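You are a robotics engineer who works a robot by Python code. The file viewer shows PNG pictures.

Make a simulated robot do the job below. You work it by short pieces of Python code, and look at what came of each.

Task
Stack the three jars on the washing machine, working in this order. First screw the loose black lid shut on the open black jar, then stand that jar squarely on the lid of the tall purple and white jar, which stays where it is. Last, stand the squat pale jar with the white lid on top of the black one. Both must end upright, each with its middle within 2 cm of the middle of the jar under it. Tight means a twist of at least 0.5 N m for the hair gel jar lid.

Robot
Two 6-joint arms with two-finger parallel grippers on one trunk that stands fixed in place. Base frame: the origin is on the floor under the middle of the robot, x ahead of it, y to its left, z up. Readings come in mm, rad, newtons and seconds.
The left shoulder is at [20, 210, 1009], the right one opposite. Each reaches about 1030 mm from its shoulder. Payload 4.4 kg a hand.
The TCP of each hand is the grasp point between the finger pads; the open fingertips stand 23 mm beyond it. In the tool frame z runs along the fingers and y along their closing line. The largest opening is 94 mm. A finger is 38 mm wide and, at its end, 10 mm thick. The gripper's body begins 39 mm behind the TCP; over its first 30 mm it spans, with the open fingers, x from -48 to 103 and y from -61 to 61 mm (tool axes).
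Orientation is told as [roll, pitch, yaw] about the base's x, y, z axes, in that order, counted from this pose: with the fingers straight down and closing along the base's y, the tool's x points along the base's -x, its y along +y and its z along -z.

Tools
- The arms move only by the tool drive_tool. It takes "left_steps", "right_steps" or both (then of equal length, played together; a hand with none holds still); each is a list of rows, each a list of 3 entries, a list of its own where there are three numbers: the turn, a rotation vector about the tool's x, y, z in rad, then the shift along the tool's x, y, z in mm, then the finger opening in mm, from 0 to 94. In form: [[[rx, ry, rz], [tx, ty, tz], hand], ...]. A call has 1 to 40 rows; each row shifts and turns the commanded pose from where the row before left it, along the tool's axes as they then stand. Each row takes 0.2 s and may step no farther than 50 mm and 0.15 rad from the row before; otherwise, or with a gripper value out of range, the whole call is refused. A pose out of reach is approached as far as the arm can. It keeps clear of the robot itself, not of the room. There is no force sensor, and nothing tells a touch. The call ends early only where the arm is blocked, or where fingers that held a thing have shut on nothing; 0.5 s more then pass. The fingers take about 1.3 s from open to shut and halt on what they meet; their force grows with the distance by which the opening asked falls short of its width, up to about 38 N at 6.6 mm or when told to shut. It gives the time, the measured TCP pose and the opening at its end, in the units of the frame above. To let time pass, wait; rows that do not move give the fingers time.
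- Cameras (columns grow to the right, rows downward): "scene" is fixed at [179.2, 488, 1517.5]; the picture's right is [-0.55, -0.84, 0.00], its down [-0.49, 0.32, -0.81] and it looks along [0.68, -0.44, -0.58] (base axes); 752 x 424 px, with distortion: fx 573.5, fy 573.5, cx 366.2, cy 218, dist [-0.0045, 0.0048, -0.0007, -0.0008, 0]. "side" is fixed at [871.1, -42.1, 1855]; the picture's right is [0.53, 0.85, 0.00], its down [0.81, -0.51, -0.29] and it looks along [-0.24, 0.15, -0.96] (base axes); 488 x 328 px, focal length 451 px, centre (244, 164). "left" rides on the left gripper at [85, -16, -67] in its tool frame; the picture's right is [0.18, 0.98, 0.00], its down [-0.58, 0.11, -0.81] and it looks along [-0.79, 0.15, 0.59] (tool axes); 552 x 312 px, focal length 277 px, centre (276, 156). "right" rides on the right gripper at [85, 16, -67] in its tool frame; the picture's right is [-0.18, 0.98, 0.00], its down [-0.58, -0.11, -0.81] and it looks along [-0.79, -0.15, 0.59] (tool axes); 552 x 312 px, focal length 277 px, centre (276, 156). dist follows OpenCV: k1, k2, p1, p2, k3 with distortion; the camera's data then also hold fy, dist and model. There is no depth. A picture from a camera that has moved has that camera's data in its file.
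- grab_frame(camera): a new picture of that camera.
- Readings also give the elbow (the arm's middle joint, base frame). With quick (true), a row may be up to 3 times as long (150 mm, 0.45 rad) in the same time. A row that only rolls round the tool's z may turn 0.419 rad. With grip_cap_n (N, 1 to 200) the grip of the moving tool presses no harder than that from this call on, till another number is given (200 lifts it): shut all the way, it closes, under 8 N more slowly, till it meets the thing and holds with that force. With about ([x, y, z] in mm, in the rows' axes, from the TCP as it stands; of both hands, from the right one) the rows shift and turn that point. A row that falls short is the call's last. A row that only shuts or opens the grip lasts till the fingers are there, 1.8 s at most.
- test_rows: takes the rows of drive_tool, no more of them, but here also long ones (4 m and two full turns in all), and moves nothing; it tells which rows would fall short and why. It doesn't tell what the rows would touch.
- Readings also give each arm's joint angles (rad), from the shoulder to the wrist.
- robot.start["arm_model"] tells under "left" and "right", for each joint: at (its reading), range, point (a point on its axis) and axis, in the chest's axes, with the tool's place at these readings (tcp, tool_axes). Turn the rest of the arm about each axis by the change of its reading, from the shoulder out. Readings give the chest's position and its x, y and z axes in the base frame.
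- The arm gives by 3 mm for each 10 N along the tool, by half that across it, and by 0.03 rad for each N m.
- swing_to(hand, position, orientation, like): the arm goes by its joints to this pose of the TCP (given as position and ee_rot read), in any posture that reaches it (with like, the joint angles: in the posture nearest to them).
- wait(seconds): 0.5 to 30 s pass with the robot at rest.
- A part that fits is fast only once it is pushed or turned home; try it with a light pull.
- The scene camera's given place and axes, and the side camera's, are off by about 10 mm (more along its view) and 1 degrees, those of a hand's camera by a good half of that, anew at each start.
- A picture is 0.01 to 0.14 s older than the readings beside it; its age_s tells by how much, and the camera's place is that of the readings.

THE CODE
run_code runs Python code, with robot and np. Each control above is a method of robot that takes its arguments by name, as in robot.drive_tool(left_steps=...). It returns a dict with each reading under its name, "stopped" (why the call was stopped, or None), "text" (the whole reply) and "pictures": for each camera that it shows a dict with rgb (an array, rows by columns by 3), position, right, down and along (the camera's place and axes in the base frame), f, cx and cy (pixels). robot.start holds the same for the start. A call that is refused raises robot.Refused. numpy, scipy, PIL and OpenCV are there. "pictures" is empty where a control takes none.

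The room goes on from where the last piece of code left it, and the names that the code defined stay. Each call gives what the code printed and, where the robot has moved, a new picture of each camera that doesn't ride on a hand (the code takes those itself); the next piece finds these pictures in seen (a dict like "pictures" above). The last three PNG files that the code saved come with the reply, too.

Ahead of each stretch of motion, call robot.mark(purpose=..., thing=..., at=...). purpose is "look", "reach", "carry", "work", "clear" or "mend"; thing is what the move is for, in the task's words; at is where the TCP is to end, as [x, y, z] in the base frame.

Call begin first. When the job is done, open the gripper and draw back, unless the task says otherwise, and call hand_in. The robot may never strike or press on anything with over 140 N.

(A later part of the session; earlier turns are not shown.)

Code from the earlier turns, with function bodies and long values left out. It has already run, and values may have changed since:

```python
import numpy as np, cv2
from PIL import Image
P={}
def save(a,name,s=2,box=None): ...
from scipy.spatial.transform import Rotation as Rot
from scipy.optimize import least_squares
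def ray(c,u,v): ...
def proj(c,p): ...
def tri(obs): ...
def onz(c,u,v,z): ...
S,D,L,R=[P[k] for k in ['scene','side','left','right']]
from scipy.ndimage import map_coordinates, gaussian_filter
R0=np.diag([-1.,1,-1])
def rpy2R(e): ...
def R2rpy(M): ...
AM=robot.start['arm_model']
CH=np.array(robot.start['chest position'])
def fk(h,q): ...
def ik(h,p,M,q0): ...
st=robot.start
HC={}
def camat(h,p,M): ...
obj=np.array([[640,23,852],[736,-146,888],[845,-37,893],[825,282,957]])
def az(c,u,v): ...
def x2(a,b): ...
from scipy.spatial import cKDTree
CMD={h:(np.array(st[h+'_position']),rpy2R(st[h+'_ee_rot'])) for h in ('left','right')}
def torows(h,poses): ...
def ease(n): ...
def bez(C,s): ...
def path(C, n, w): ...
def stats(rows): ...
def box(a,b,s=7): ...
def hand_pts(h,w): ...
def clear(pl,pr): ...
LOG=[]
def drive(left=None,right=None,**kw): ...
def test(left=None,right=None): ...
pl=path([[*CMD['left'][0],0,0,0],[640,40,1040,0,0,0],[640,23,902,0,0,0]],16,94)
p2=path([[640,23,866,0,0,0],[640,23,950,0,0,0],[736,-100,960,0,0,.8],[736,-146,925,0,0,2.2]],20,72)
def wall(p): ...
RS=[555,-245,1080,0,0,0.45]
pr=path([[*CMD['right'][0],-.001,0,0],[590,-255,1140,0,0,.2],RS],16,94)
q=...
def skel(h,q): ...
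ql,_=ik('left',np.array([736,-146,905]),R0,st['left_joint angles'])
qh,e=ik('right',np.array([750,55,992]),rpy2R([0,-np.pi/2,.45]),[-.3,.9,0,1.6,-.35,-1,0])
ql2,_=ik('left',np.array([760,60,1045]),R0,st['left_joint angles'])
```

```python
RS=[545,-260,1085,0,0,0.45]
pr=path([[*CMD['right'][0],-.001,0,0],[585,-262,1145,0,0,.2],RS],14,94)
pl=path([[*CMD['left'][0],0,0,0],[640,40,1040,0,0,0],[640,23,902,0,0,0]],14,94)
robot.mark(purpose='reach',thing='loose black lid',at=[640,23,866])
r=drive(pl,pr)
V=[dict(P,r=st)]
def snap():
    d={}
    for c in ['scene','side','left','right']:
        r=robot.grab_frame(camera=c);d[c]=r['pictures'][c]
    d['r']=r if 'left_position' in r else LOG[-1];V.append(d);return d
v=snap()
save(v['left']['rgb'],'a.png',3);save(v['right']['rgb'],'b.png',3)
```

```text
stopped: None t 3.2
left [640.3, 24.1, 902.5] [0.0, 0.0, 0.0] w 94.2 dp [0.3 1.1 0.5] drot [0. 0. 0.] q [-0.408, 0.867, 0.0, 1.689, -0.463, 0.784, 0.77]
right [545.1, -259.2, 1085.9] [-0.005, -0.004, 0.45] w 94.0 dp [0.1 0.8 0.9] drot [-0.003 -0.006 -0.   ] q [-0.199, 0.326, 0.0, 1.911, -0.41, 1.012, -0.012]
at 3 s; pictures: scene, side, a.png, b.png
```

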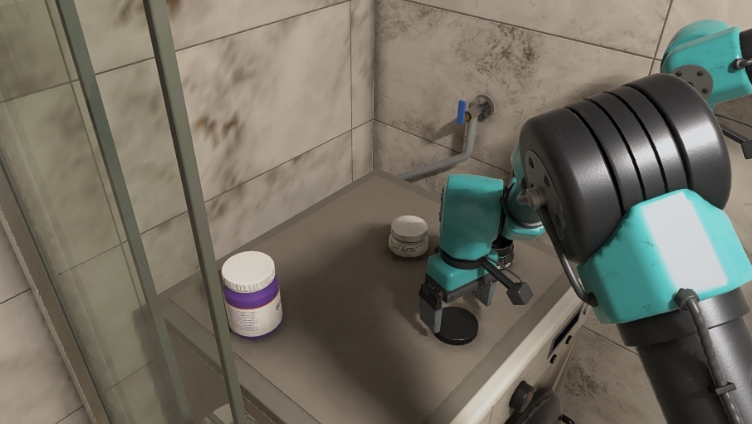

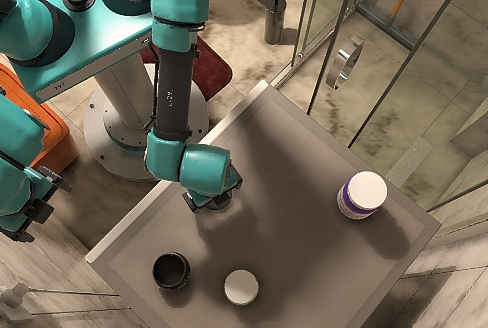

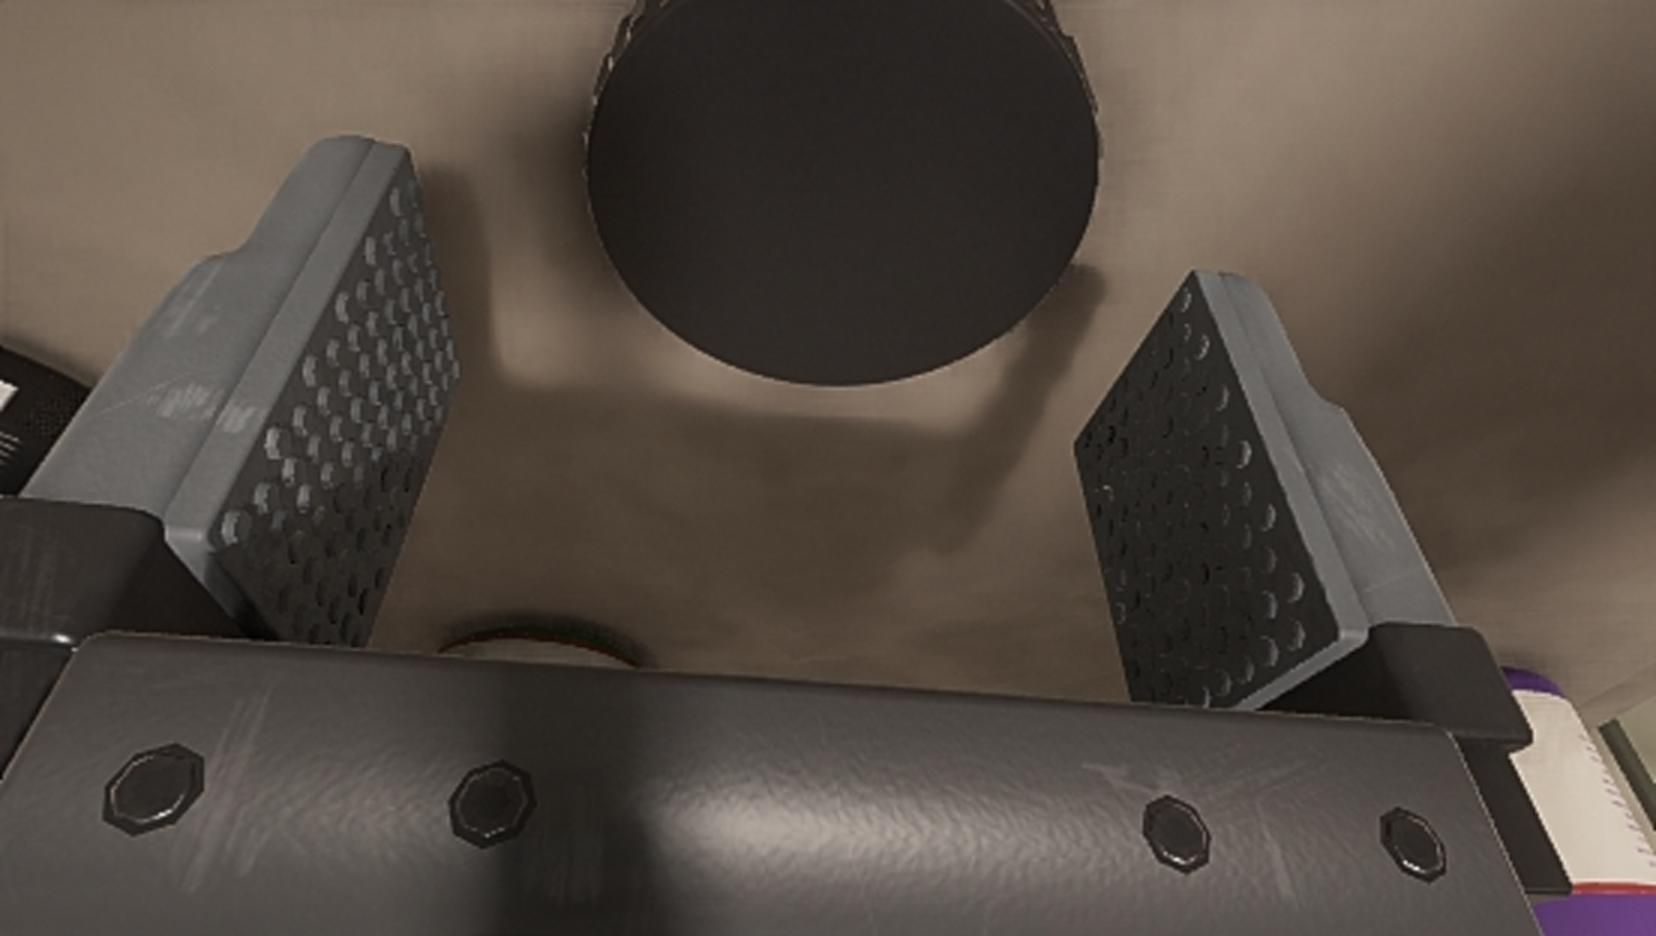

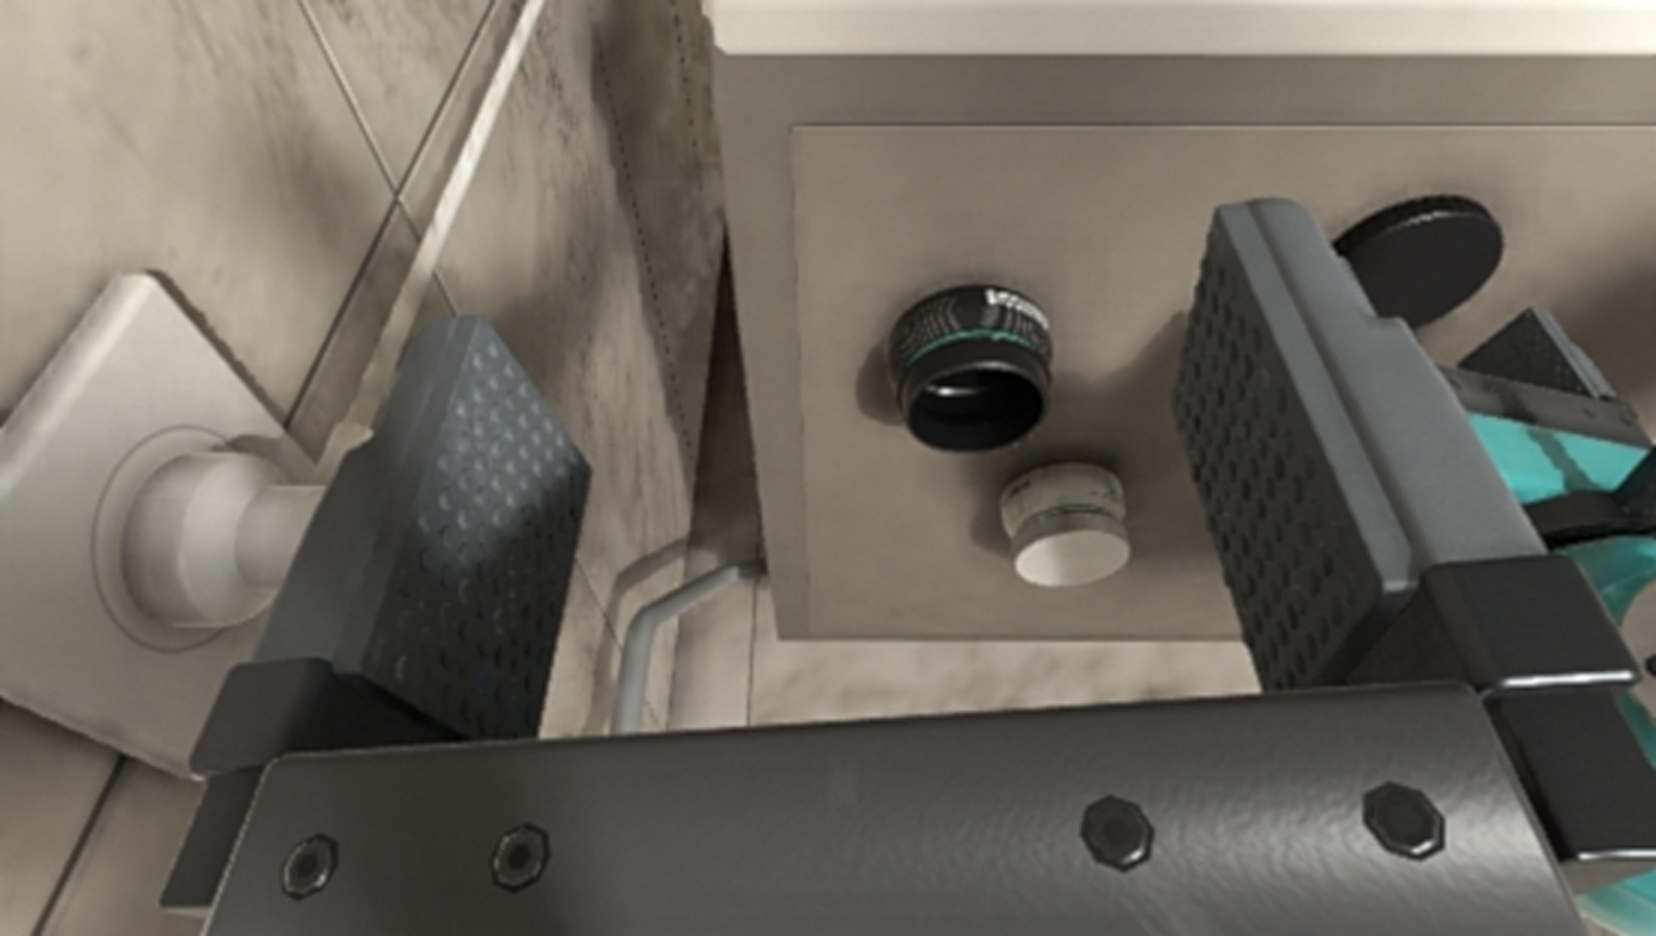

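```python
def crop(a,b,s,g=1.0):
    a=a[b[1]:b[3],b[0]:b[2]];a=(255*(a/255.)**g).astype(np.uint8)
    return cv2.resize(a,None,fx=s,fy=s,interpolation=cv2.INTER_CUBIC)
Image.fromarray(crop(V[0]['scene']['rgb'],(250,140,400,240),8,.7)).save('a.png')
Image.fromarray(crop(V[1]['scene']['rgb'],(400,260,550,360),8,.7)).save('b.png')
Image.fromarray(np.hstack([crop(V[0]['scene']['rgb'],(462,218,526,282),10,.55),crop(V[1]['right']['rgb'],(292,90,356,154),10,.55)])).save('c.png')
print(V[1]['r'].keys())
for h in ('left','right'):
    c=V[1][h];rr=V[1]['r'];M=rpy2R(rr[h+'_ee_rot']);p=np.array(rr[h+'_position'])
    print(M.T@(c['position']-p),M.T@c['along'],M.T@c['right'])
```

```text
dict_keys(['stopped', 'text', 't', 'left_position', 'left_ee_rot', 'left_width', 'left_joint angles', 'left_elbow', 'right_position', 'right_ee_rot', 'right_width', 'right_joint angles', 'right_elbow', "left joints allow a turn about the tool's z of", "right joints allow a turn about the tool's z of", 'chest position', 'chest axes', 'pictures'])
[ 83.9 -15.4 -68. ] [-0.793  0.148  0.592] [ 0.183  0.983 -0.001]
[ 83.763  15.38  -66.913] [-0.791 -0.147  0.593] [-0.185  0.983 -0.002]
at 3 s; pictures: a.png, b.png, c.png
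```

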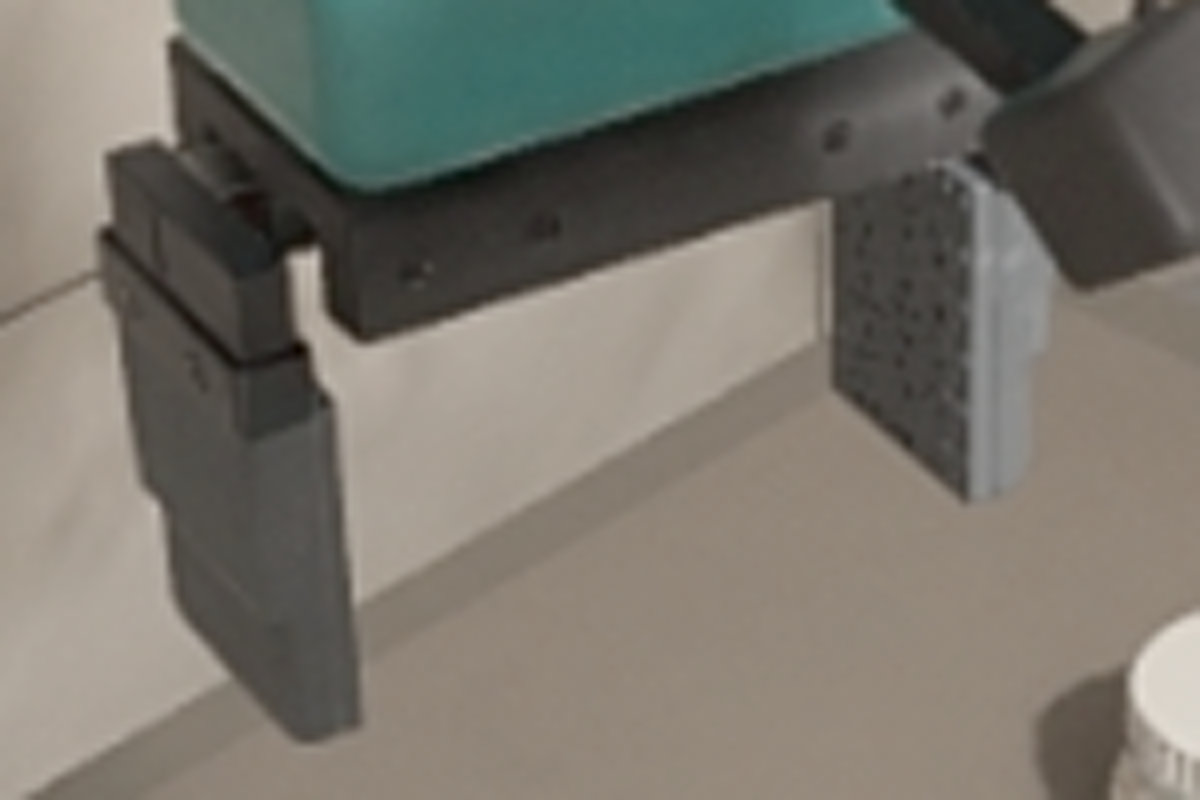

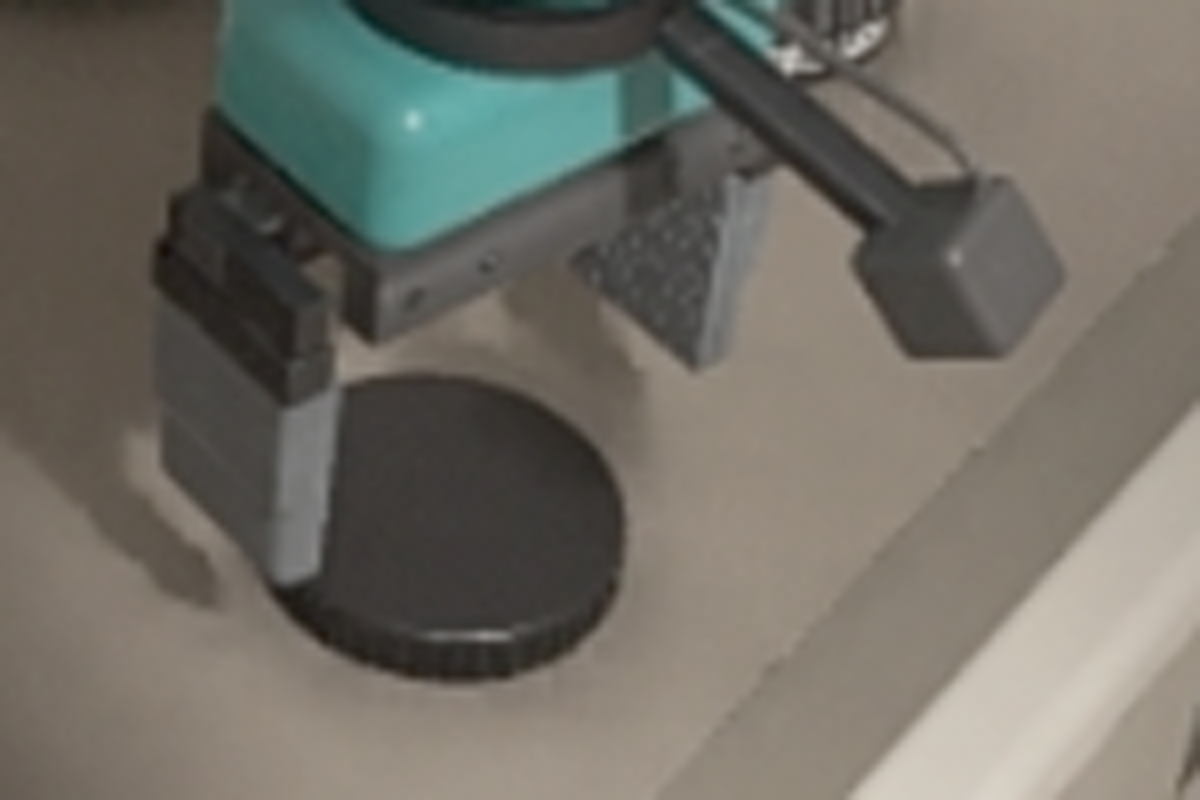

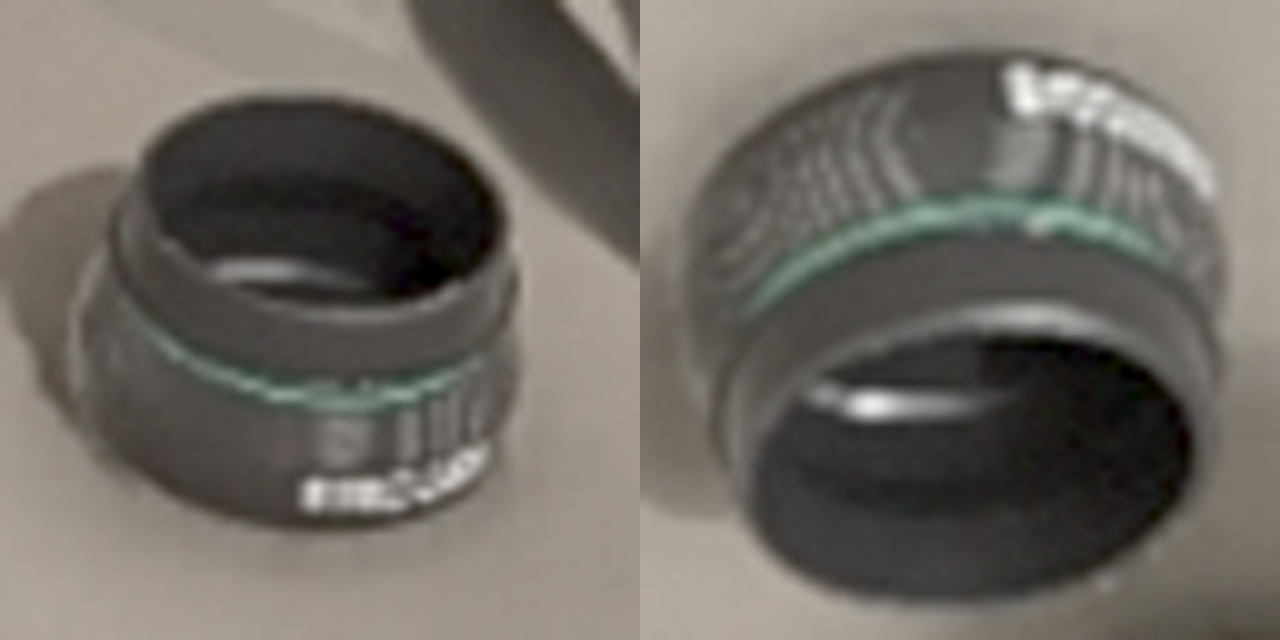

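```python
def tcp(k,h):
    rr=V[k]['r'];return np.array(rr[h+'_position']),rpy2R(rr[h+'_ee_rot'])
def axes(c):
    A=np.c_[c['right'],c['down'],c['along']];u,s,vt=np.linalg.svd(A);return u@vt
NOM={'scene':(S['position'],axes(S)),'side':(D['position'],axes(D))}
for h in('left','right'):NOM[h]=(np.array([84,-15.5 if h=='left' else 15.5,-67.5]),axes(HC[h]))
K={'scene':(573.5,366.2,218),'side':(450.6,244,164),'left':(276.7,276,156),'right':(276.7,276,156)}
X={};PRI={}
def par(n,v,s=None):
    X[n]=np.array(v,float)
    if s is not None:PRI[n]=(np.array(v,float),np.array(s,float))
for c in('scene','side'):par(c,[0]*6,[8,8,14,.015,.015,.015])
for c in('left','right'):par(c,[0]*6,[4,4,7,.009,.009,.009])
par('fing',[19,47,23],[.5,.3,.3]);par('screw',[24,37,22,-45],[10]*4)
par('lid',[640,23,852,36],[30]*4);par('rim',[736,-146,888,34],[30]*4);par('pale',[845,-37,893,35],[30]*4);par('purp',[825,282,957,39],[30]*4)
def campose(X,c,k,local=False):
    p,A=NOM[c];d=X[c];p=p+A@d[:3];A=A@Rot.from_rotvec(d[3:]).as_matrix()
    if c in('left','right') and not local:
        t,M=tcp(k,c);p=t+M@p;A=M@A
    return p,A
def pj(X,c,k,P3,local=False):
    p,A=campose(X,c,k,local);q=(np.atleast_2d(P3)-p)@A;x=q[:,0]/q[:,2];y=q[:,1]/q[:,2]
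    if c=='scene':
        k1,k2,p1,p2,_=S['dist'];r2=x*x+y*y;g=1+k1*r2+k2*r2*r2
        x,y=x*g+2*p1*x*y+p2*(r2+2*x*x),y*g+p1*(r2+2*y*y)+2*p2*x*y
    f,cx,cy=K[c];return np.c_[cx+f*x,cy+f*y]
def cal(c,k):
    p,A=campose(X,c,k);f,cx,cy=K[c];return dict(position=p,right=A[:,0],down=A[:,1],along=A[:,2],f=f,cx=cx,cy=cy)
def circ(o,a): return np.c_[o[0]+o[3]*np.cos(a),o[1]+o[3]*np.sin(a),np.full(len(a),o[2])]
AA=np.linspace(0,2*np.pi,240,endpoint=False)
def cres(uv,pts):
    i=np.argmin(((pts[:,None]-uv[None])**2).sum(-1),1);t=uv[(i+1)%len(uv)]-uv[i-1];t/=np.linalg.norm(t,axis=1)[:,None]
    d=pts-uv[i];return d[:,0]*t[:,1]-d[:,1]*t[:,0]
OBS={}
def F(sx,sy): return lambda X:X['fing']*[sx,sy,1]
def SC(i,sy): return lambda X:np.array([X['screw'][0],sy*X['screw'][i],X['screw'][3]])
def loc(c,f,u,v,s=.5): OBS[('loc',c,u,v)]=lambda X:(pj(X,c,0,f(X),True)[0]-[u,v])/s
def ext(c,k,h,f,u,v,s=.6):
    t,M=tcp(k,h);OBS[('ext',c,k,u,v)]=lambda X:(pj(X,c,k,t+M@f(X))[0]-[u,v])/s
def pt(c,k,n,u,v,s=.5): OBS[('pt',c,k,n)]=lambda X:(pj(X,c,k,X[n][:3])[0]-[u,v])/s
for c,l in dict(left=[(409,147),(461,373),(1196,271),(1074,446),(153,790),(492,803),(1176,833),(1413,843)],right=[(484,316),(592,468),(1216,205),(1171,402),(310,866),(520,857),(1117,832),(1404,820)]).items():
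    for f,(u,v) in zip([F(1,-1),F(-1,-1),F(1,1),F(-1,1),SC(1,-1),SC(2,-1),SC(2,1),SC(1,1)],l):loc(c,f,u/3,v/3)
for f,(u,v) in zip([F(1,-1),F(-1,-1),F(1,1),SC(1,-1),SC(2,-1),SC(2,1),SC(1,1)],[(970,506),(833,388),(362,726),(952,102),(835,136),(543,226),(413,270)]):ext('scene',0,'left',f,250+u/8,140+v/8)
for f,(u,v) in zip([F(1,-1),F(-1,-1),F(1,1),SC(1,-1),SC(2,1),SC(1,1)],[(697,373),(570,260),(322,570),(738,152),(488,266),(415,298)]):ext('scene',1,'left',f,400+u/8,260+v/8)
ext('right',1,'left',F(1,-1),1533/3,307/3,3)
OBS.pop(('ext','right',1,1533/3,307/3))
for c,k,n,u,v in [('scene',0,'pale',409.5,225.7),('side',0,'pale',240.7,286.5),('left',0,'pale',48,53),('right',0,'pale',501,58),('right',1,'pale',357.3,186),('scene',0,'rim',494,238.8),('side',0,'rim',169.2,270),('right',1,'rim',325.6,135.5),('scene',0,'lid',454.7,323.2),('side',0,'lid',215.5,193.5),('left',1,'lid',281,68),('scene',0,'purp',248.3,267.5),('side',0,'purp',368,190.5),('left',0,'purp',277.5,105)]:pt(c,k,n,u,v,8 if(c,k)==('left',1) else 1.5)
def solve(free=None):
    names=free or list(X);sz=np.cumsum([0]+[len(X[n]) for n in names])
    def un(x):
        Y=dict(X);Y.update({n:x[sz[i]:sz[i+1]] for i,n in enumerate(names)});return Y
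    def f(x):
        Y=un(x);return np.concatenate([o(Y) for o in OBS.values()]+[(Y[n]-m)/s for n,(m,s) in PRI.items()])
    s=least_squares(f,np.concatenate([X[n] for n in names]),loss='soft_l1',x_scale='jac',max_nfev=25)
    X.update(un(s.x));sd=np.sqrt(np.diag(np.linalg.pinv(s.jac.T@s.jac)))
    for i,n in enumerate(names):print(n,X[n],'+-',sd[sz[i]:sz[i+1]].round(3))
solve()
for k_,o in OBS.items():print(k_[:4],o(X).round(1))
```

```text
scene [-6.346 -1.16  -1.966 -0.001  0.002 -0.006] +- [2.642 3.064 4.353 0.005 0.004 0.005]
side [-0.685 -1.588  3.454  0.006 -0.002 -0.002] +- [7.058 7.32  8.4   0.008 0.007 0.011]
left [ 2.656 -1.987  9.595  0.008  0.004  0.004] +- [0.227 0.558 0.824 0.005 0.002 0.002]
right [-2.5   -7.691  2.388 -0.005 -0.001  0.001] +- [0.276 0.595 0.853 0.005 0.002 0.002]
fing [18.243 47.237 22.972] +- [0.189 0.308 0.301]
screw [ 25.405  39.109  21.458 -47.028] +- [0.589 0.33  0.189 0.589]
lid [636.195  28.07  858.753  36.   ] +- [ 2.731  2.246  3.967 30.   ]
rim [ 732.819 -140.029  893.69    34.   ] +- [ 2.479  1.817  2.874 30.   ]
pale [839.815 -32.759 899.681  35.   ] +- [ 2.032  1.275  2.339 30.   ]
purp [818.632 285.726 960.904  39.   ] +- [ 4.101  1.705  4.429 30.   ]
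('loc', 'left', 136.33333333333334, 49.0) [-0.8  0.2]
('loc', 'left', 153.66666666666666, 124.33333333333333) [ 0.4 -0.6]
('loc', 'left', 398.6666666666667, 90.33333333333333) [-1.6 -0.6]
('loc', 'left', 358.0, 148.66666666666666) [-0.1 -0.7]
('loc', 'left', 51.0, 263.3333333333333) [ 0.4 -1.2]
('loc', 'left', 164.0, 267.6666666666667) [-0.   0.2]
('loc', 'left', 392.0, 277.6666666666667) [0.3 0.6]
('loc', 'left', 471.0, 281.0) [0. 1.]
('loc', 'right', 161.33333333333334, 105.33333333333333) [-1.4 -0.7]
('loc', 'right', 197.33333333333334, 156.0) [0.4 1.2]
('loc', 'right', 405.3333333333333, 68.33333333333333) [-0.2  0.4]
('loc', 'right', 390.3333333333333, 134.0) [0.4 0.4]
('loc', 'right', 103.33333333333333, 288.6666666666667) [-0.1 -0.2]
('loc', 'right', 173.33333333333334, 285.6666666666667) [ 0.3 -0.1]
('loc', 'right', 372.3333333333333, 277.3333333333333) [-0.2 -0. ]
('loc', 'right', 468.0, 273.3333333333333) [ 0.2 -0.1]
('ext', 'scene', 0, 371.25) [-0.2 -0.3]
('ext', 'scene', 0, 354.125) [-0.5 -0.6]
('ext', 'scene', 0, 295.25) [ 0.5 -0.4]
('ext', 'scene', 0, 369.0) [ 0.2 -0.3]
('ext', 'scene', 0, 354.375) [0.3 0.3]
('ext', 'scene', 0, 317.875) [-0.5  1. ]
('ext', 'scene', 0, 301.625) [-0.   0.2]
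('ext', 'scene', 1, 487.125) [-0.3  0.3]
('ext', 'scene', 1, 471.25) [0.4 1.5]
('ext', 'scene', 1, 440.25) [-0.2 -0.5]
('ext', 'scene', 1, 492.25) [ 0.  -1.8]
('ext', 'scene', 1, 461.0) [ 0.3 -0.2]
('ext', 'scene', 1, 451.875) [-0.3  0.8]
('pt', 'scene', 0, 'pale') [ 0.4 -0.2]
('pt', 'side', 0, 'pale') [-0.1  0.1]
('pt', 'left', 0, 'pale') [0.1 1.4]
('pt', 'right', 0, 'pale') [-0.1 -0.8]
('pt', 'right', 1, 'pale') [ 0.2 -0.3]
('pt', 'scene', 0, 'rim') [0.1 0. ]
('pt', 'side', 0, 'rim') [0.1 0. ]
('pt', 'right', 1, 'rim') [-0.  0.]
('pt', 'scene', 0, 'lid') [0.1 0.2]
('pt', 'side', 0, 'lid') [ 0.2 -0.1]
('pt', 'left', 1, 'lid') [-0.3  0.2]
('pt', 'scene', 0, 'purp') [-0.2  0.4]
('pt', 'side', 0, 'purp') [-0.2 -0.2]
('pt', 'left', 0, 'purp') [-0.3  0.3]
at 3 s; pictures: none, as the robot has not moved
```

```python
EDG={}
def edges(c,k,o,side='far',span=95,w=2.5,n=30,keep=None):
    img=V[k][c]['rgb'].astype(float);p,A=campose(X,c,k)
    a0=np.arctan2(o[1]-p[1],o[0]-p[0])+(0 if side=='far' else np.pi)
    a=a0+np.radians(np.linspace(-span,span,n));uv=pj(X,c,k,circ(o,a));t=pj(X,c,k,circ(o,a+.01))-uv;t/=np.linalg.norm(t,axis=1)[:,None];nr=np.c_[t[:,1],-t[:,0]]
    s=np.arange(-w-1,w+1.01,.1);out=[]
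    for u,m,tt in zip(uv,nr,t):
        if not(3<u[0]<img.shape[1]-3 and 3<u[1]<img.shape[0]-3):continue
        if keep and not keep(*u):continue
        pr_=0
        for e in(-.7,0,.7):
            q=u+e*tt+s[:,None]*m-.5;pr_=pr_+np.stack([map_coordinates(img[...,j],[q[:,1],q[:,0]],order=1) for j in range(3)],1)
        g=np.linalg.norm(gaussian_filter(pr_,(5,0),order=(1,0)),axis=1)[10:-10];i=np.argmax(g)
        if 0<i<len(g)-1:out.append(u+s[10+i]*m)
    return np.array(out)
def addc(c,k,name,f,sig=.5,**kw):
    e=edges(c,k,f(X),**kw);EDG[(c,k,name)]=(e,f)
    OBS[('c',c,k,name)]=lambda X:cres(pj(X,c,k,circ(f(X),AA)),e)/sig
par('tab',[846],[30])
G=lambda n:(lambda X:X[n])
lidb=lambda X:np.r_[X['lid'][:2],X['tab'],X['lid'][3]+.5]
def alledges(w,wl):
    for c,k in[('scene',0),('side',0),('left',0),('right',0),('right',1)]:addc(c,k,'pale',G('pale'),w=w+(1 if c in('left','right') else 0),span=170 if c=='side' else 95)
    for c,k in[('scene',0),('side',0),('right',1)]:addc(c,k,'rim',G('rim'),w=w,span=80 if c!='side' else 45)
    addc('right',0,'rim',G('rim'),w=w+1,span=50)
    for c,k in[('scene',1),('side',1),('left',0)]:addc(c,k,'purp',G('purp'),w=w,span=120 if c=='side' else 90)
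    addc('scene',0,'lid',G('lid'),w=w);addc('side',0,'lid',G('lid'),w=w,span=90);addc('left',1,'lid',G('lid'),w=wl,span=85)
    addc('right',1,'lid',G('lid'),w=w,keep=lambda u,v:u>476)
alledges(3,9)
OBS.pop(('c','side',0,'rim'))
solve();alledges(1.5,3);OBS.pop(('c','side',0,'rim'))
for c,k in[('scene',0),('side',0)]:addc(c,k,'lidb',lidb,side='near',span=75,w=2.5 if c=='scene' else 1.5)
addc('right',1,'lidb',lidb,side='near',span=80,keep=lambda u,v:u>448)
solve()
for k_,o in OBS.items():
    if k_[0]=='c':print(k_,len(o(X)),o(X).mean().round(2),o(X).std().round(2))
def tiles(keys,name):
    T=[]
    for key in keys:
        c,k,n=key;e,f=EDG[key];uv=pj(X,c,k,circ(f(X),AA));m=(uv.max(0)+uv.min(0))/2;h=np.ptp(uv,axis=0).max()*.75;s=150/h
        Mx=np.array([[s,0,150-s*(m[0]-.5)],[0,s,150-s*(m[1]-.5)]])
        t=cv2.warpAffine((255*(V[k][c]['rgb']/255.)**.7).astype(np.uint8),Mx,(300,300),flags=cv2.INTER_CUBIC)
        for q in uv[::4]:cv2.circle(t,tuple(np.round((q-m)*s+150).astype(int).tolist()),1,(0,255,0),-1)
        for q in e:cv2.circle(t,tuple(np.round((q-m)*s+150).astype(int).tolist()),1,(255,0,0),-1)
        cv2.putText(t,str(key),(3,14),0,.45,(255,255,0));T.append(t)
    while len(T)%5:T.append(T[0]*0)
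    Image.fromarray(np.vstack([np.hstack(T[i:i+5]) for i in range(0,len(T),5)])).save(name)
tiles(list(EDG),'a.png')
```

```text
scene [-8.526  3.106 -5.396  0.006  0.005  0.   ] +- [1.198 1.279 1.612 0.002 0.002 0.002]
side [-0.244  3.245  2.361  0.011 -0.002  0.003] +- [5.885 6.48  1.609 0.007 0.006 0.003]
left [ 3.261 -2.055  9.062  0.006 -0.002  0.006] +- [0.189 0.326 0.682 0.002 0.002 0.001]
right [-2.787 -7.349  1.926 -0.002  0.002  0.004] +- [0.18  0.3   0.699 0.001 0.001 0.001]
fing [18.38  47.47  22.965] +- [0.162 0.269 0.302]
screw [ 26.137  38.839  21.297 -47.477] +- [0.532 0.29  0.165 0.539]
lid [635.396  28.556 861.621  36.322] +- [0.595 0.171 0.749 0.251]
rim [ 730.55  -141.219  897.502   32.062] +- [0.651 0.343 0.877 0.389]
pale [838.937 -33.017 901.336  33.04 ] +- [0.744 0.434 0.859 0.119]
purp [818.969 285.012 964.209  38.553] +- [1.05  0.466 0.979 0.195]
tab [846.] +- [30.]
scene [-8.709  2.593 -4.602  0.005  0.005 -0.   ] +- [1.148 1.147 1.258 0.002 0.002 0.002]
side [-2.694  1.435  3.684  0.009  0.001  0.003] +- [5.726 5.936 1.349 0.006 0.006 0.003]
left [ 3.241 -1.989  9.171  0.006 -0.002  0.006] +- [0.189 0.317 0.67  0.002 0.002 0.001]
right [-2.855 -7.317  2.031 -0.001  0.002  0.003] +- [0.176 0.295 0.687 0.001 0.001 0.001]
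fing [18.355 47.438 22.966] +- [0.161 0.264 0.302]
screw [ 26.075  38.805  21.275 -47.436] +- [0.531 0.287 0.164 0.536]
lid [635.22   28.514 861.807  36.232] +- [0.551 0.165 0.655 0.162]
rim [ 730.245 -140.953  897.729   31.854] +- [0.637 0.329 0.874 0.445]
pale [838.627 -32.836 901.255  33.053] +- [0.684 0.421 0.833 0.122]
purp [818.62  284.935 964.217  38.517] +- [0.922 0.465 0.952 0.204]
tab [850.463] +- [0.675]
('c', 'scene', 0, 'pale') 30 0.09 0.22
('c', 'side', 0, 'pale') 30 -0.23 0.33
('c', 'left', 0, 'pale') 30 -0.01 0.35
('c', 'right', 0, 'pale') 30 0.06 0.34
('c', 'right', 1, 'pale') 30 -0.03 0.27
('c', 'scene', 0, 'rim') 30 -0.17 0.53
('c', 'right', 1, 'rim') 30 -0.32 0.54
('c', 'right', 0, 'rim') 17 0.58 1.6
('c', 'scene', 1, 'purp') 30 -0.03 0.3
('c', 'side', 1, 'purp') 30 -0.17 0.34
('c', 'left', 0, 'purp') 30 0.11 0.3
('c', 'scene', 0, 'lid') 27 -0.12 0.45
('c', 'side', 0, 'lid') 28 0.09 1.32
('c', 'left', 1, 'lid') 30 0.08 0.53
('c', 'right', 1, 'lid') 15 -0.26 0.41
('c', 'scene', 0, 'lidb') 30 -0.1 0.65
('c', 'side', 0, 'lidb') 30 -0.05 0.28
('c', 'right', 1, 'lidb') 8 0.11 0.16
at 3 s; pictures: a.png
```

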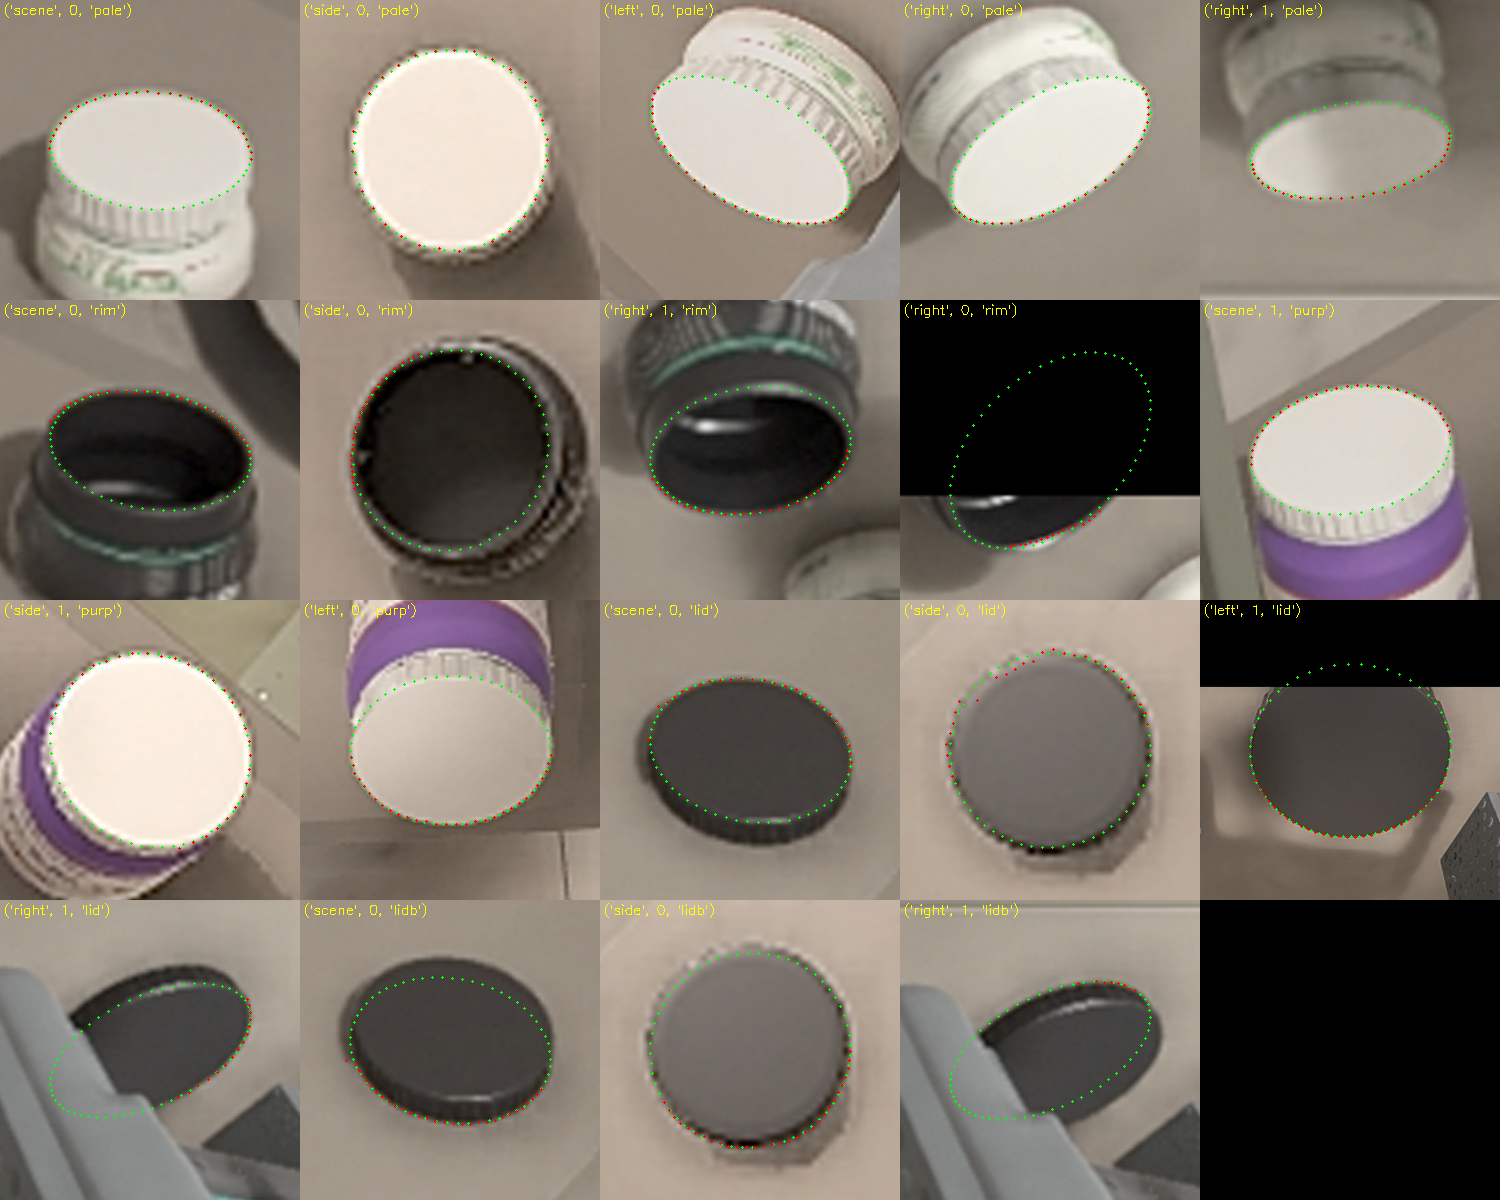

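```python
robot.mark(purpose='reach',thing='loose black lid',at=[635.3,28.5,876])
pl=path([[640,23,902,0,0,0],[635.3,28.3,892,0,0,0],[635.3,28.3,875.7,0,0,0]],5,(94,86))
pl+=[(pl[-1][0],pl[-1][1],0)]
r=drive(pl,grip_cap_n=36)
v=snap()
save(v['left']['rgb'],'a.png',2);Image.fromarray(crop(v['scene']['rgb'],(400,270,550,370),6,.7)).save('b.png')
```

```text
stopped: None t 5.5
left [635.9, 27.9, 874.7] [0.0, 0.0, 0.0] w 72.6 dp [ 0.6 -0.4 -1. ] drot [0. 0. 0.] q [-0.389, 0.892, 0.0, 1.726, -0.499, 0.726, 0.799]
right [545.3, -259.1, 1086.1] [-0.003, -0.003, 0.45] w 94.0 dp [0.3 0.9 1.1] drot [-0.001 -0.004 -0.   ] q [-0.199, 0.326, 0.0, 1.911, -0.41, 1.012, -0.012]
at 6 s; pictures: scene, side, a.png, b.png
```

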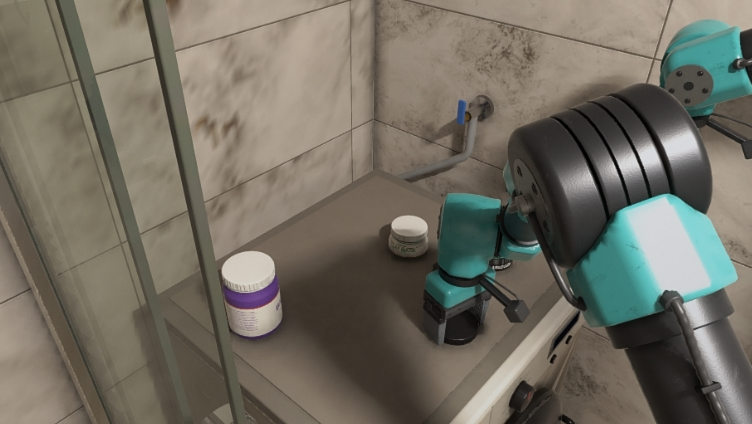

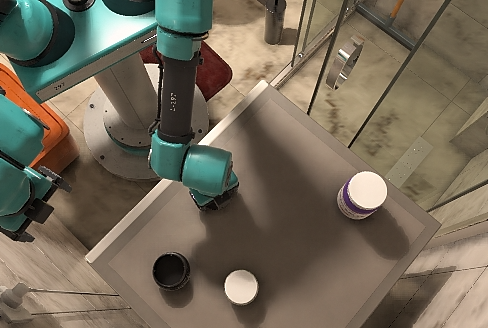

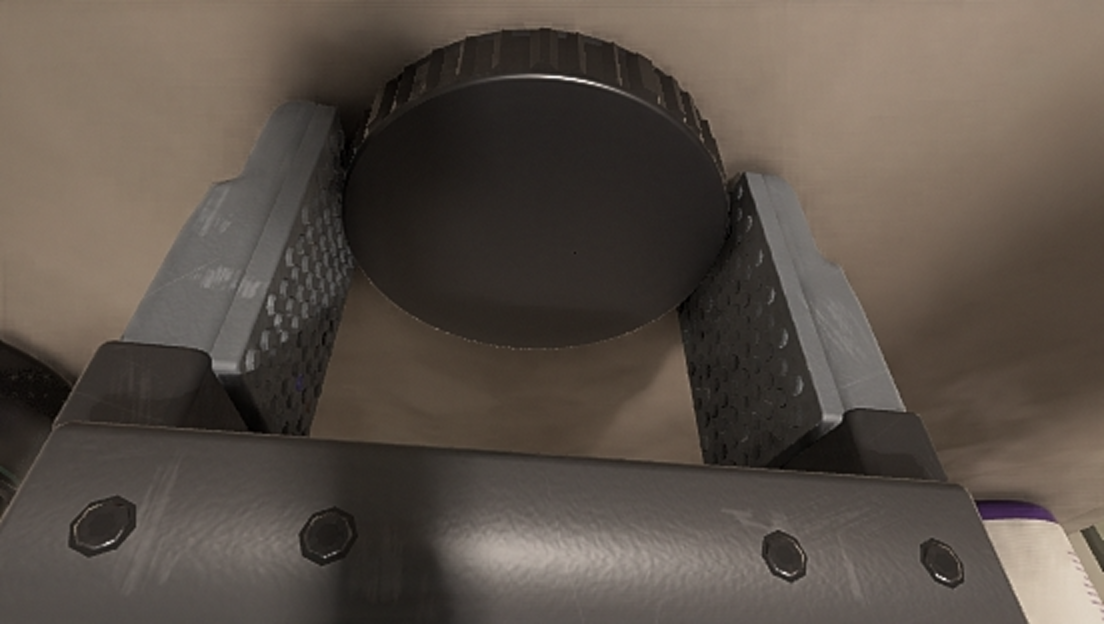

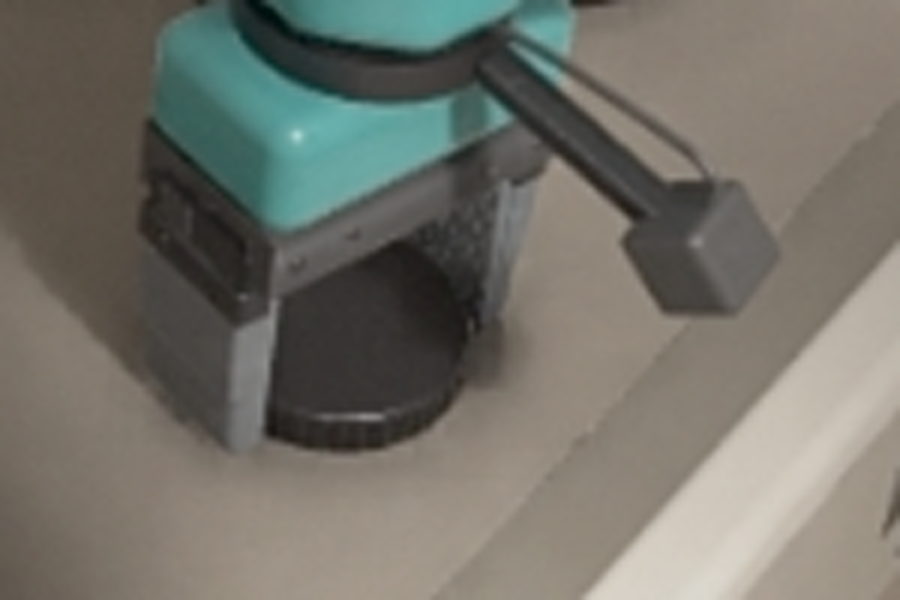

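```python
def fitc(obs,o0,fix=(),it=2):
    o=np.array(o0,float);fr=[i for i in range(4) if i not in fix]
    for j in range(it):
        E=[edges(c,k,o,**kw) for c,k,kw in obs]
        def f(x):
            oo=o.copy();oo[fr]=x;return np.concatenate([cres(pj(X,c,k,circ(oo,AA)),e) for (c,k,_),e in zip(obs,E)])
        s=least_squares(f,o[fr],loss='soft_l1',f_scale=.5);o[fr]=s.x
    for (c,k,_),e in zip(obs,E):EDG[(c,k,'fit')]=(e,(lambda X,o=o:o))
    return o,np.median(np.abs(s.fun)).round(2)
k=len(V)-1
o,e=fitc([('left',k,dict(span=65,w=4))],X['lid'],fix=(3,));t,M=tcp(k,'left');print(o,e,M.T@(o[:3]-t),t)
o,e=fitc([('left',k,dict(span=65,w=4))],X['lid'],fix=(2,3));print(o,e,M.T@(o[:3]-t))
o,e=fitc([('left',k,dict(span=45,w=5,side='near'))],[635.3,28.5,850,37],fix=(2,3));print(o,e,M.T@(o[:3]-t))
print(onz(cal('left',k),270,38,862))
pl=path([[635.3,28.3,875.7,0,0,0],[635.3,28.3,950,0,0,0],[700,-90,965,0,0,1.5],[730.5,-141,950,0,0,2.2],[730.5,-141,930,0,0,2.2]],34,0)
test(pl)
```

```text
[635.398  27.886 860.819  36.232] 0.09 [ 0.502 -0.014 13.881] [635.9  27.9 874.7]
[633.775  27.664 861.807  36.232] 0.15 [ 2.125 -0.236 12.893]
[635.793  27.977 850.     37.   ] 0.29 [ 0.107  0.077 24.7  ]
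[599.72   22.864 862.   ]
L (np.float64(0.1313756544977009), np.float64(11.830754935104075))
every row is in reach
at 6 s; pictures: scene, side
```

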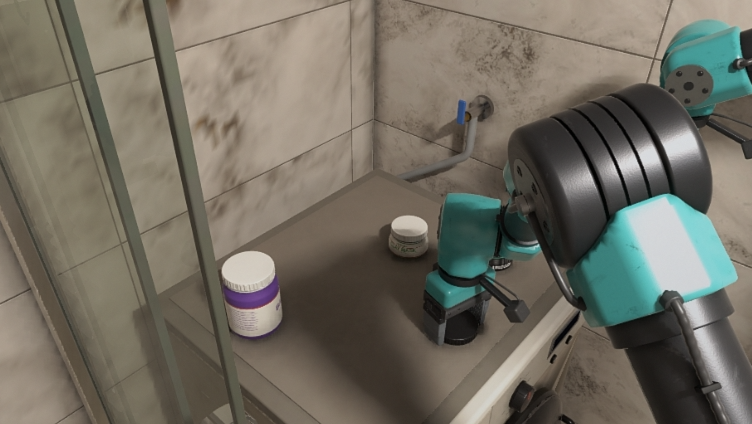

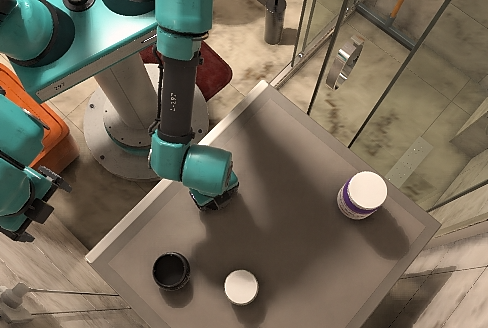

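```python
robot.mark(purpose='carry',thing='loose black lid',at=[730.5,-141,915])
pl=path([[635.3,28.3,875.7,0,0,0],[635.3,28.3,950,0,0,0.2],[700,-90,965,0,0,1.3],[730.5,-141,950,0,0,2.0],[730.5,-141,930,0,0,2.2]],28,0)
print(stats(torows('left',pl)))
r=drive(pl)
v=snap();k=len(V)-1
save(v['left']['rgb'],'a.png',2);Image.fromarray(crop(v['right']['rgb'],(265,80,385,190),8,.6)).save('b.png')
print(r['text'])
```

```text
(np.float64(0.13809904991182392), np.float64(14.352301939229127))
stopped: None t 11.4
left [731.0, -141.2, 931.3] [0.0, 0.001, 2.2] w 72.6 dp [ 0.5 -0.2  1.3] drot [-0.001 -0.001 -0.   ] q [-0.557, 1.211, 0.0, 0.948, -0.318, 1.19, 2.908]
right [545.3, -259.1, 1086.1] [-0.003, -0.003, 0.45] w 94.0 dp [0.3 0.9 1.1] drot [-0.001 -0.004 -0.   ] q [-0.199, 0.326, 0.0, 1.911, -0.41, 1.012, -0.012]
t: 11.4
left_position: [731.0, -141.2, 931.3]
left_ee_rot: [0.0, 0.001, 2.2]
left_width: 72.6
left_joint angles: [-0.557, 1.211, 0.0, 0.948, -0.318, 1.19, 2.908]
left_elbow: [404.3, 29.7, 1206.7]
right_position: [545.3, -259.1, 1086.1]
right_ee_rot: [-0.003, -0.003, 0.45]
right_width: 94.0
right_joint angles: [-0.199, 0.326, 0.0, 1.911, -0.41, 1.012, -0.012]
right_elbow: [204.9, -322.3, 1422.5]
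left joints allow a turn about the tool's z of: [5.76, 0.0]
chest position: [0.7, -0.9, 1008.7]
chest axes: [[1.0, 0.0, 0.0], [0.0, 1.0, 0.0], [0.0, 0.0, 1.0]]
at 11 s; pictures: scene, side, a.png, b.png
```

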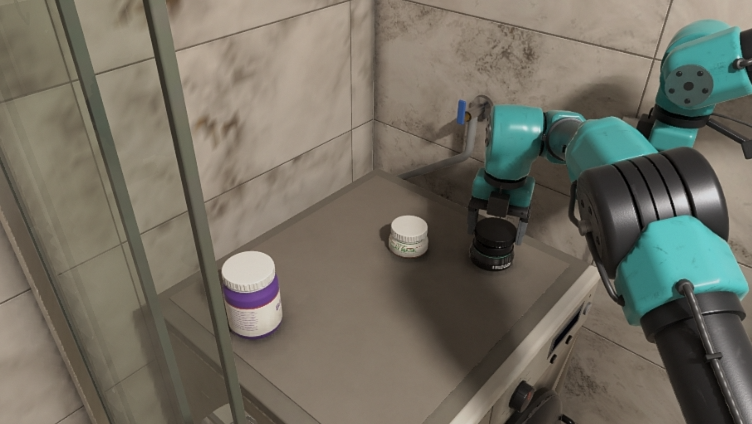

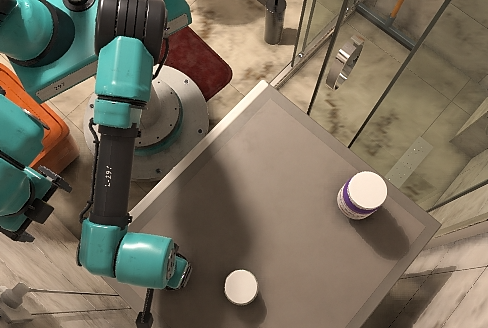

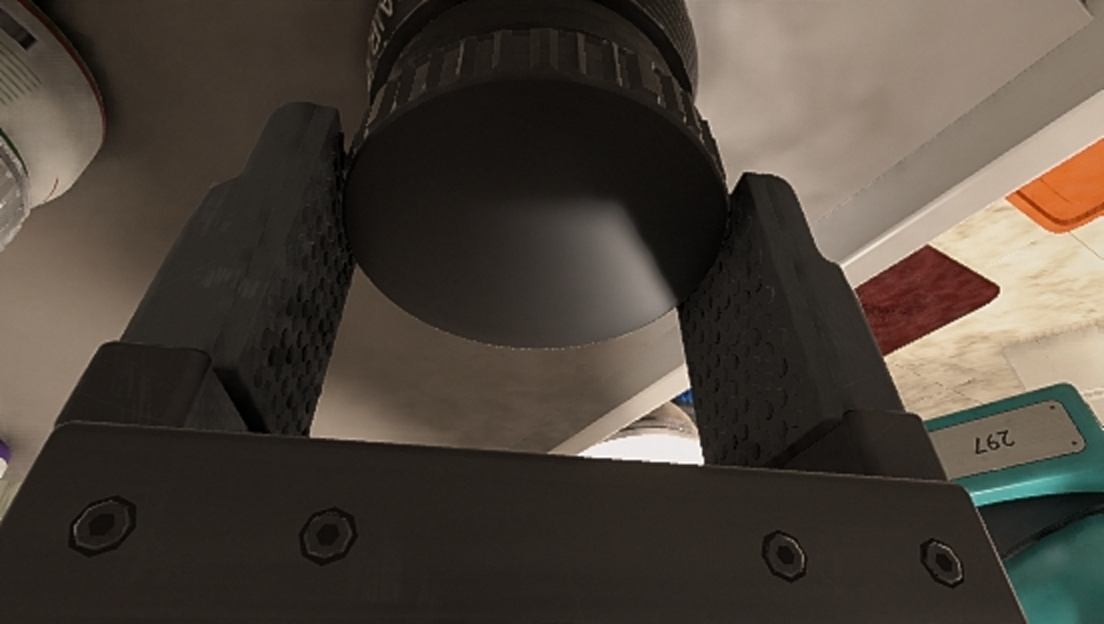

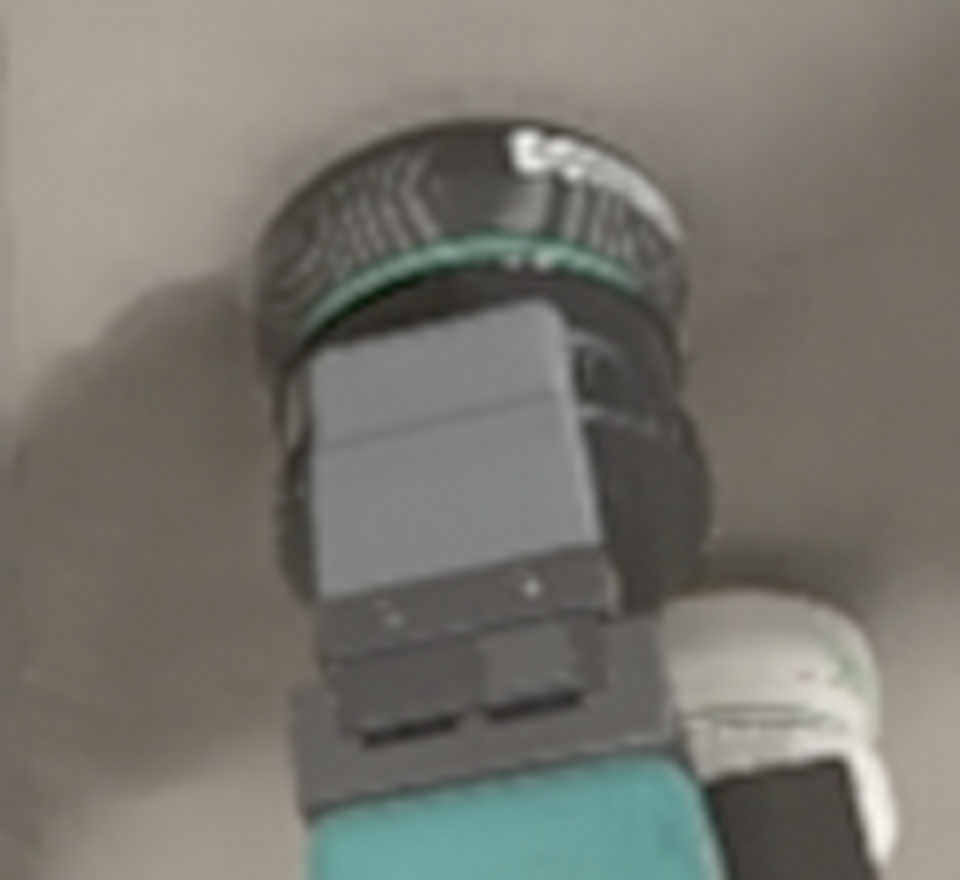

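```python
def over(c,k,b,s,cs,g=.55,step=4):
    t=crop(V[k][c]['rgb'],b,s,g).copy()
    for o,col in cs:
        for q in pj(X,c,k,circ(o,AA[::step])):cv2.circle(t,tuple(np.round((q-b[:2])*s).astype(int).tolist()),1,col,-1)
    return t
t,M=tcp(k,'left')
cs=[([t[0],t[1],t[2]-13.3,36.3],(255,255,0)),([t[0],t[1],t[2]-24.7,37],(255,0,0)),([730.5,-141,898,33],(0,255,0)),([730.5,-141,887,36.5],(0,255,255)),([730.5,-141,872,40],(255,0,255))]
Image.fromarray(np.hstack([over('right',k,(285,90,365,165),9,cs),over('scene',k,(455,205,535,280),9,cs)])).save('a.png')
Image.fromarray(over('left',k,(150,0,400,110),6,cs,.5,2)).save('b.png')
```

```text
at 11 s; pictures: a.png, b.png
```

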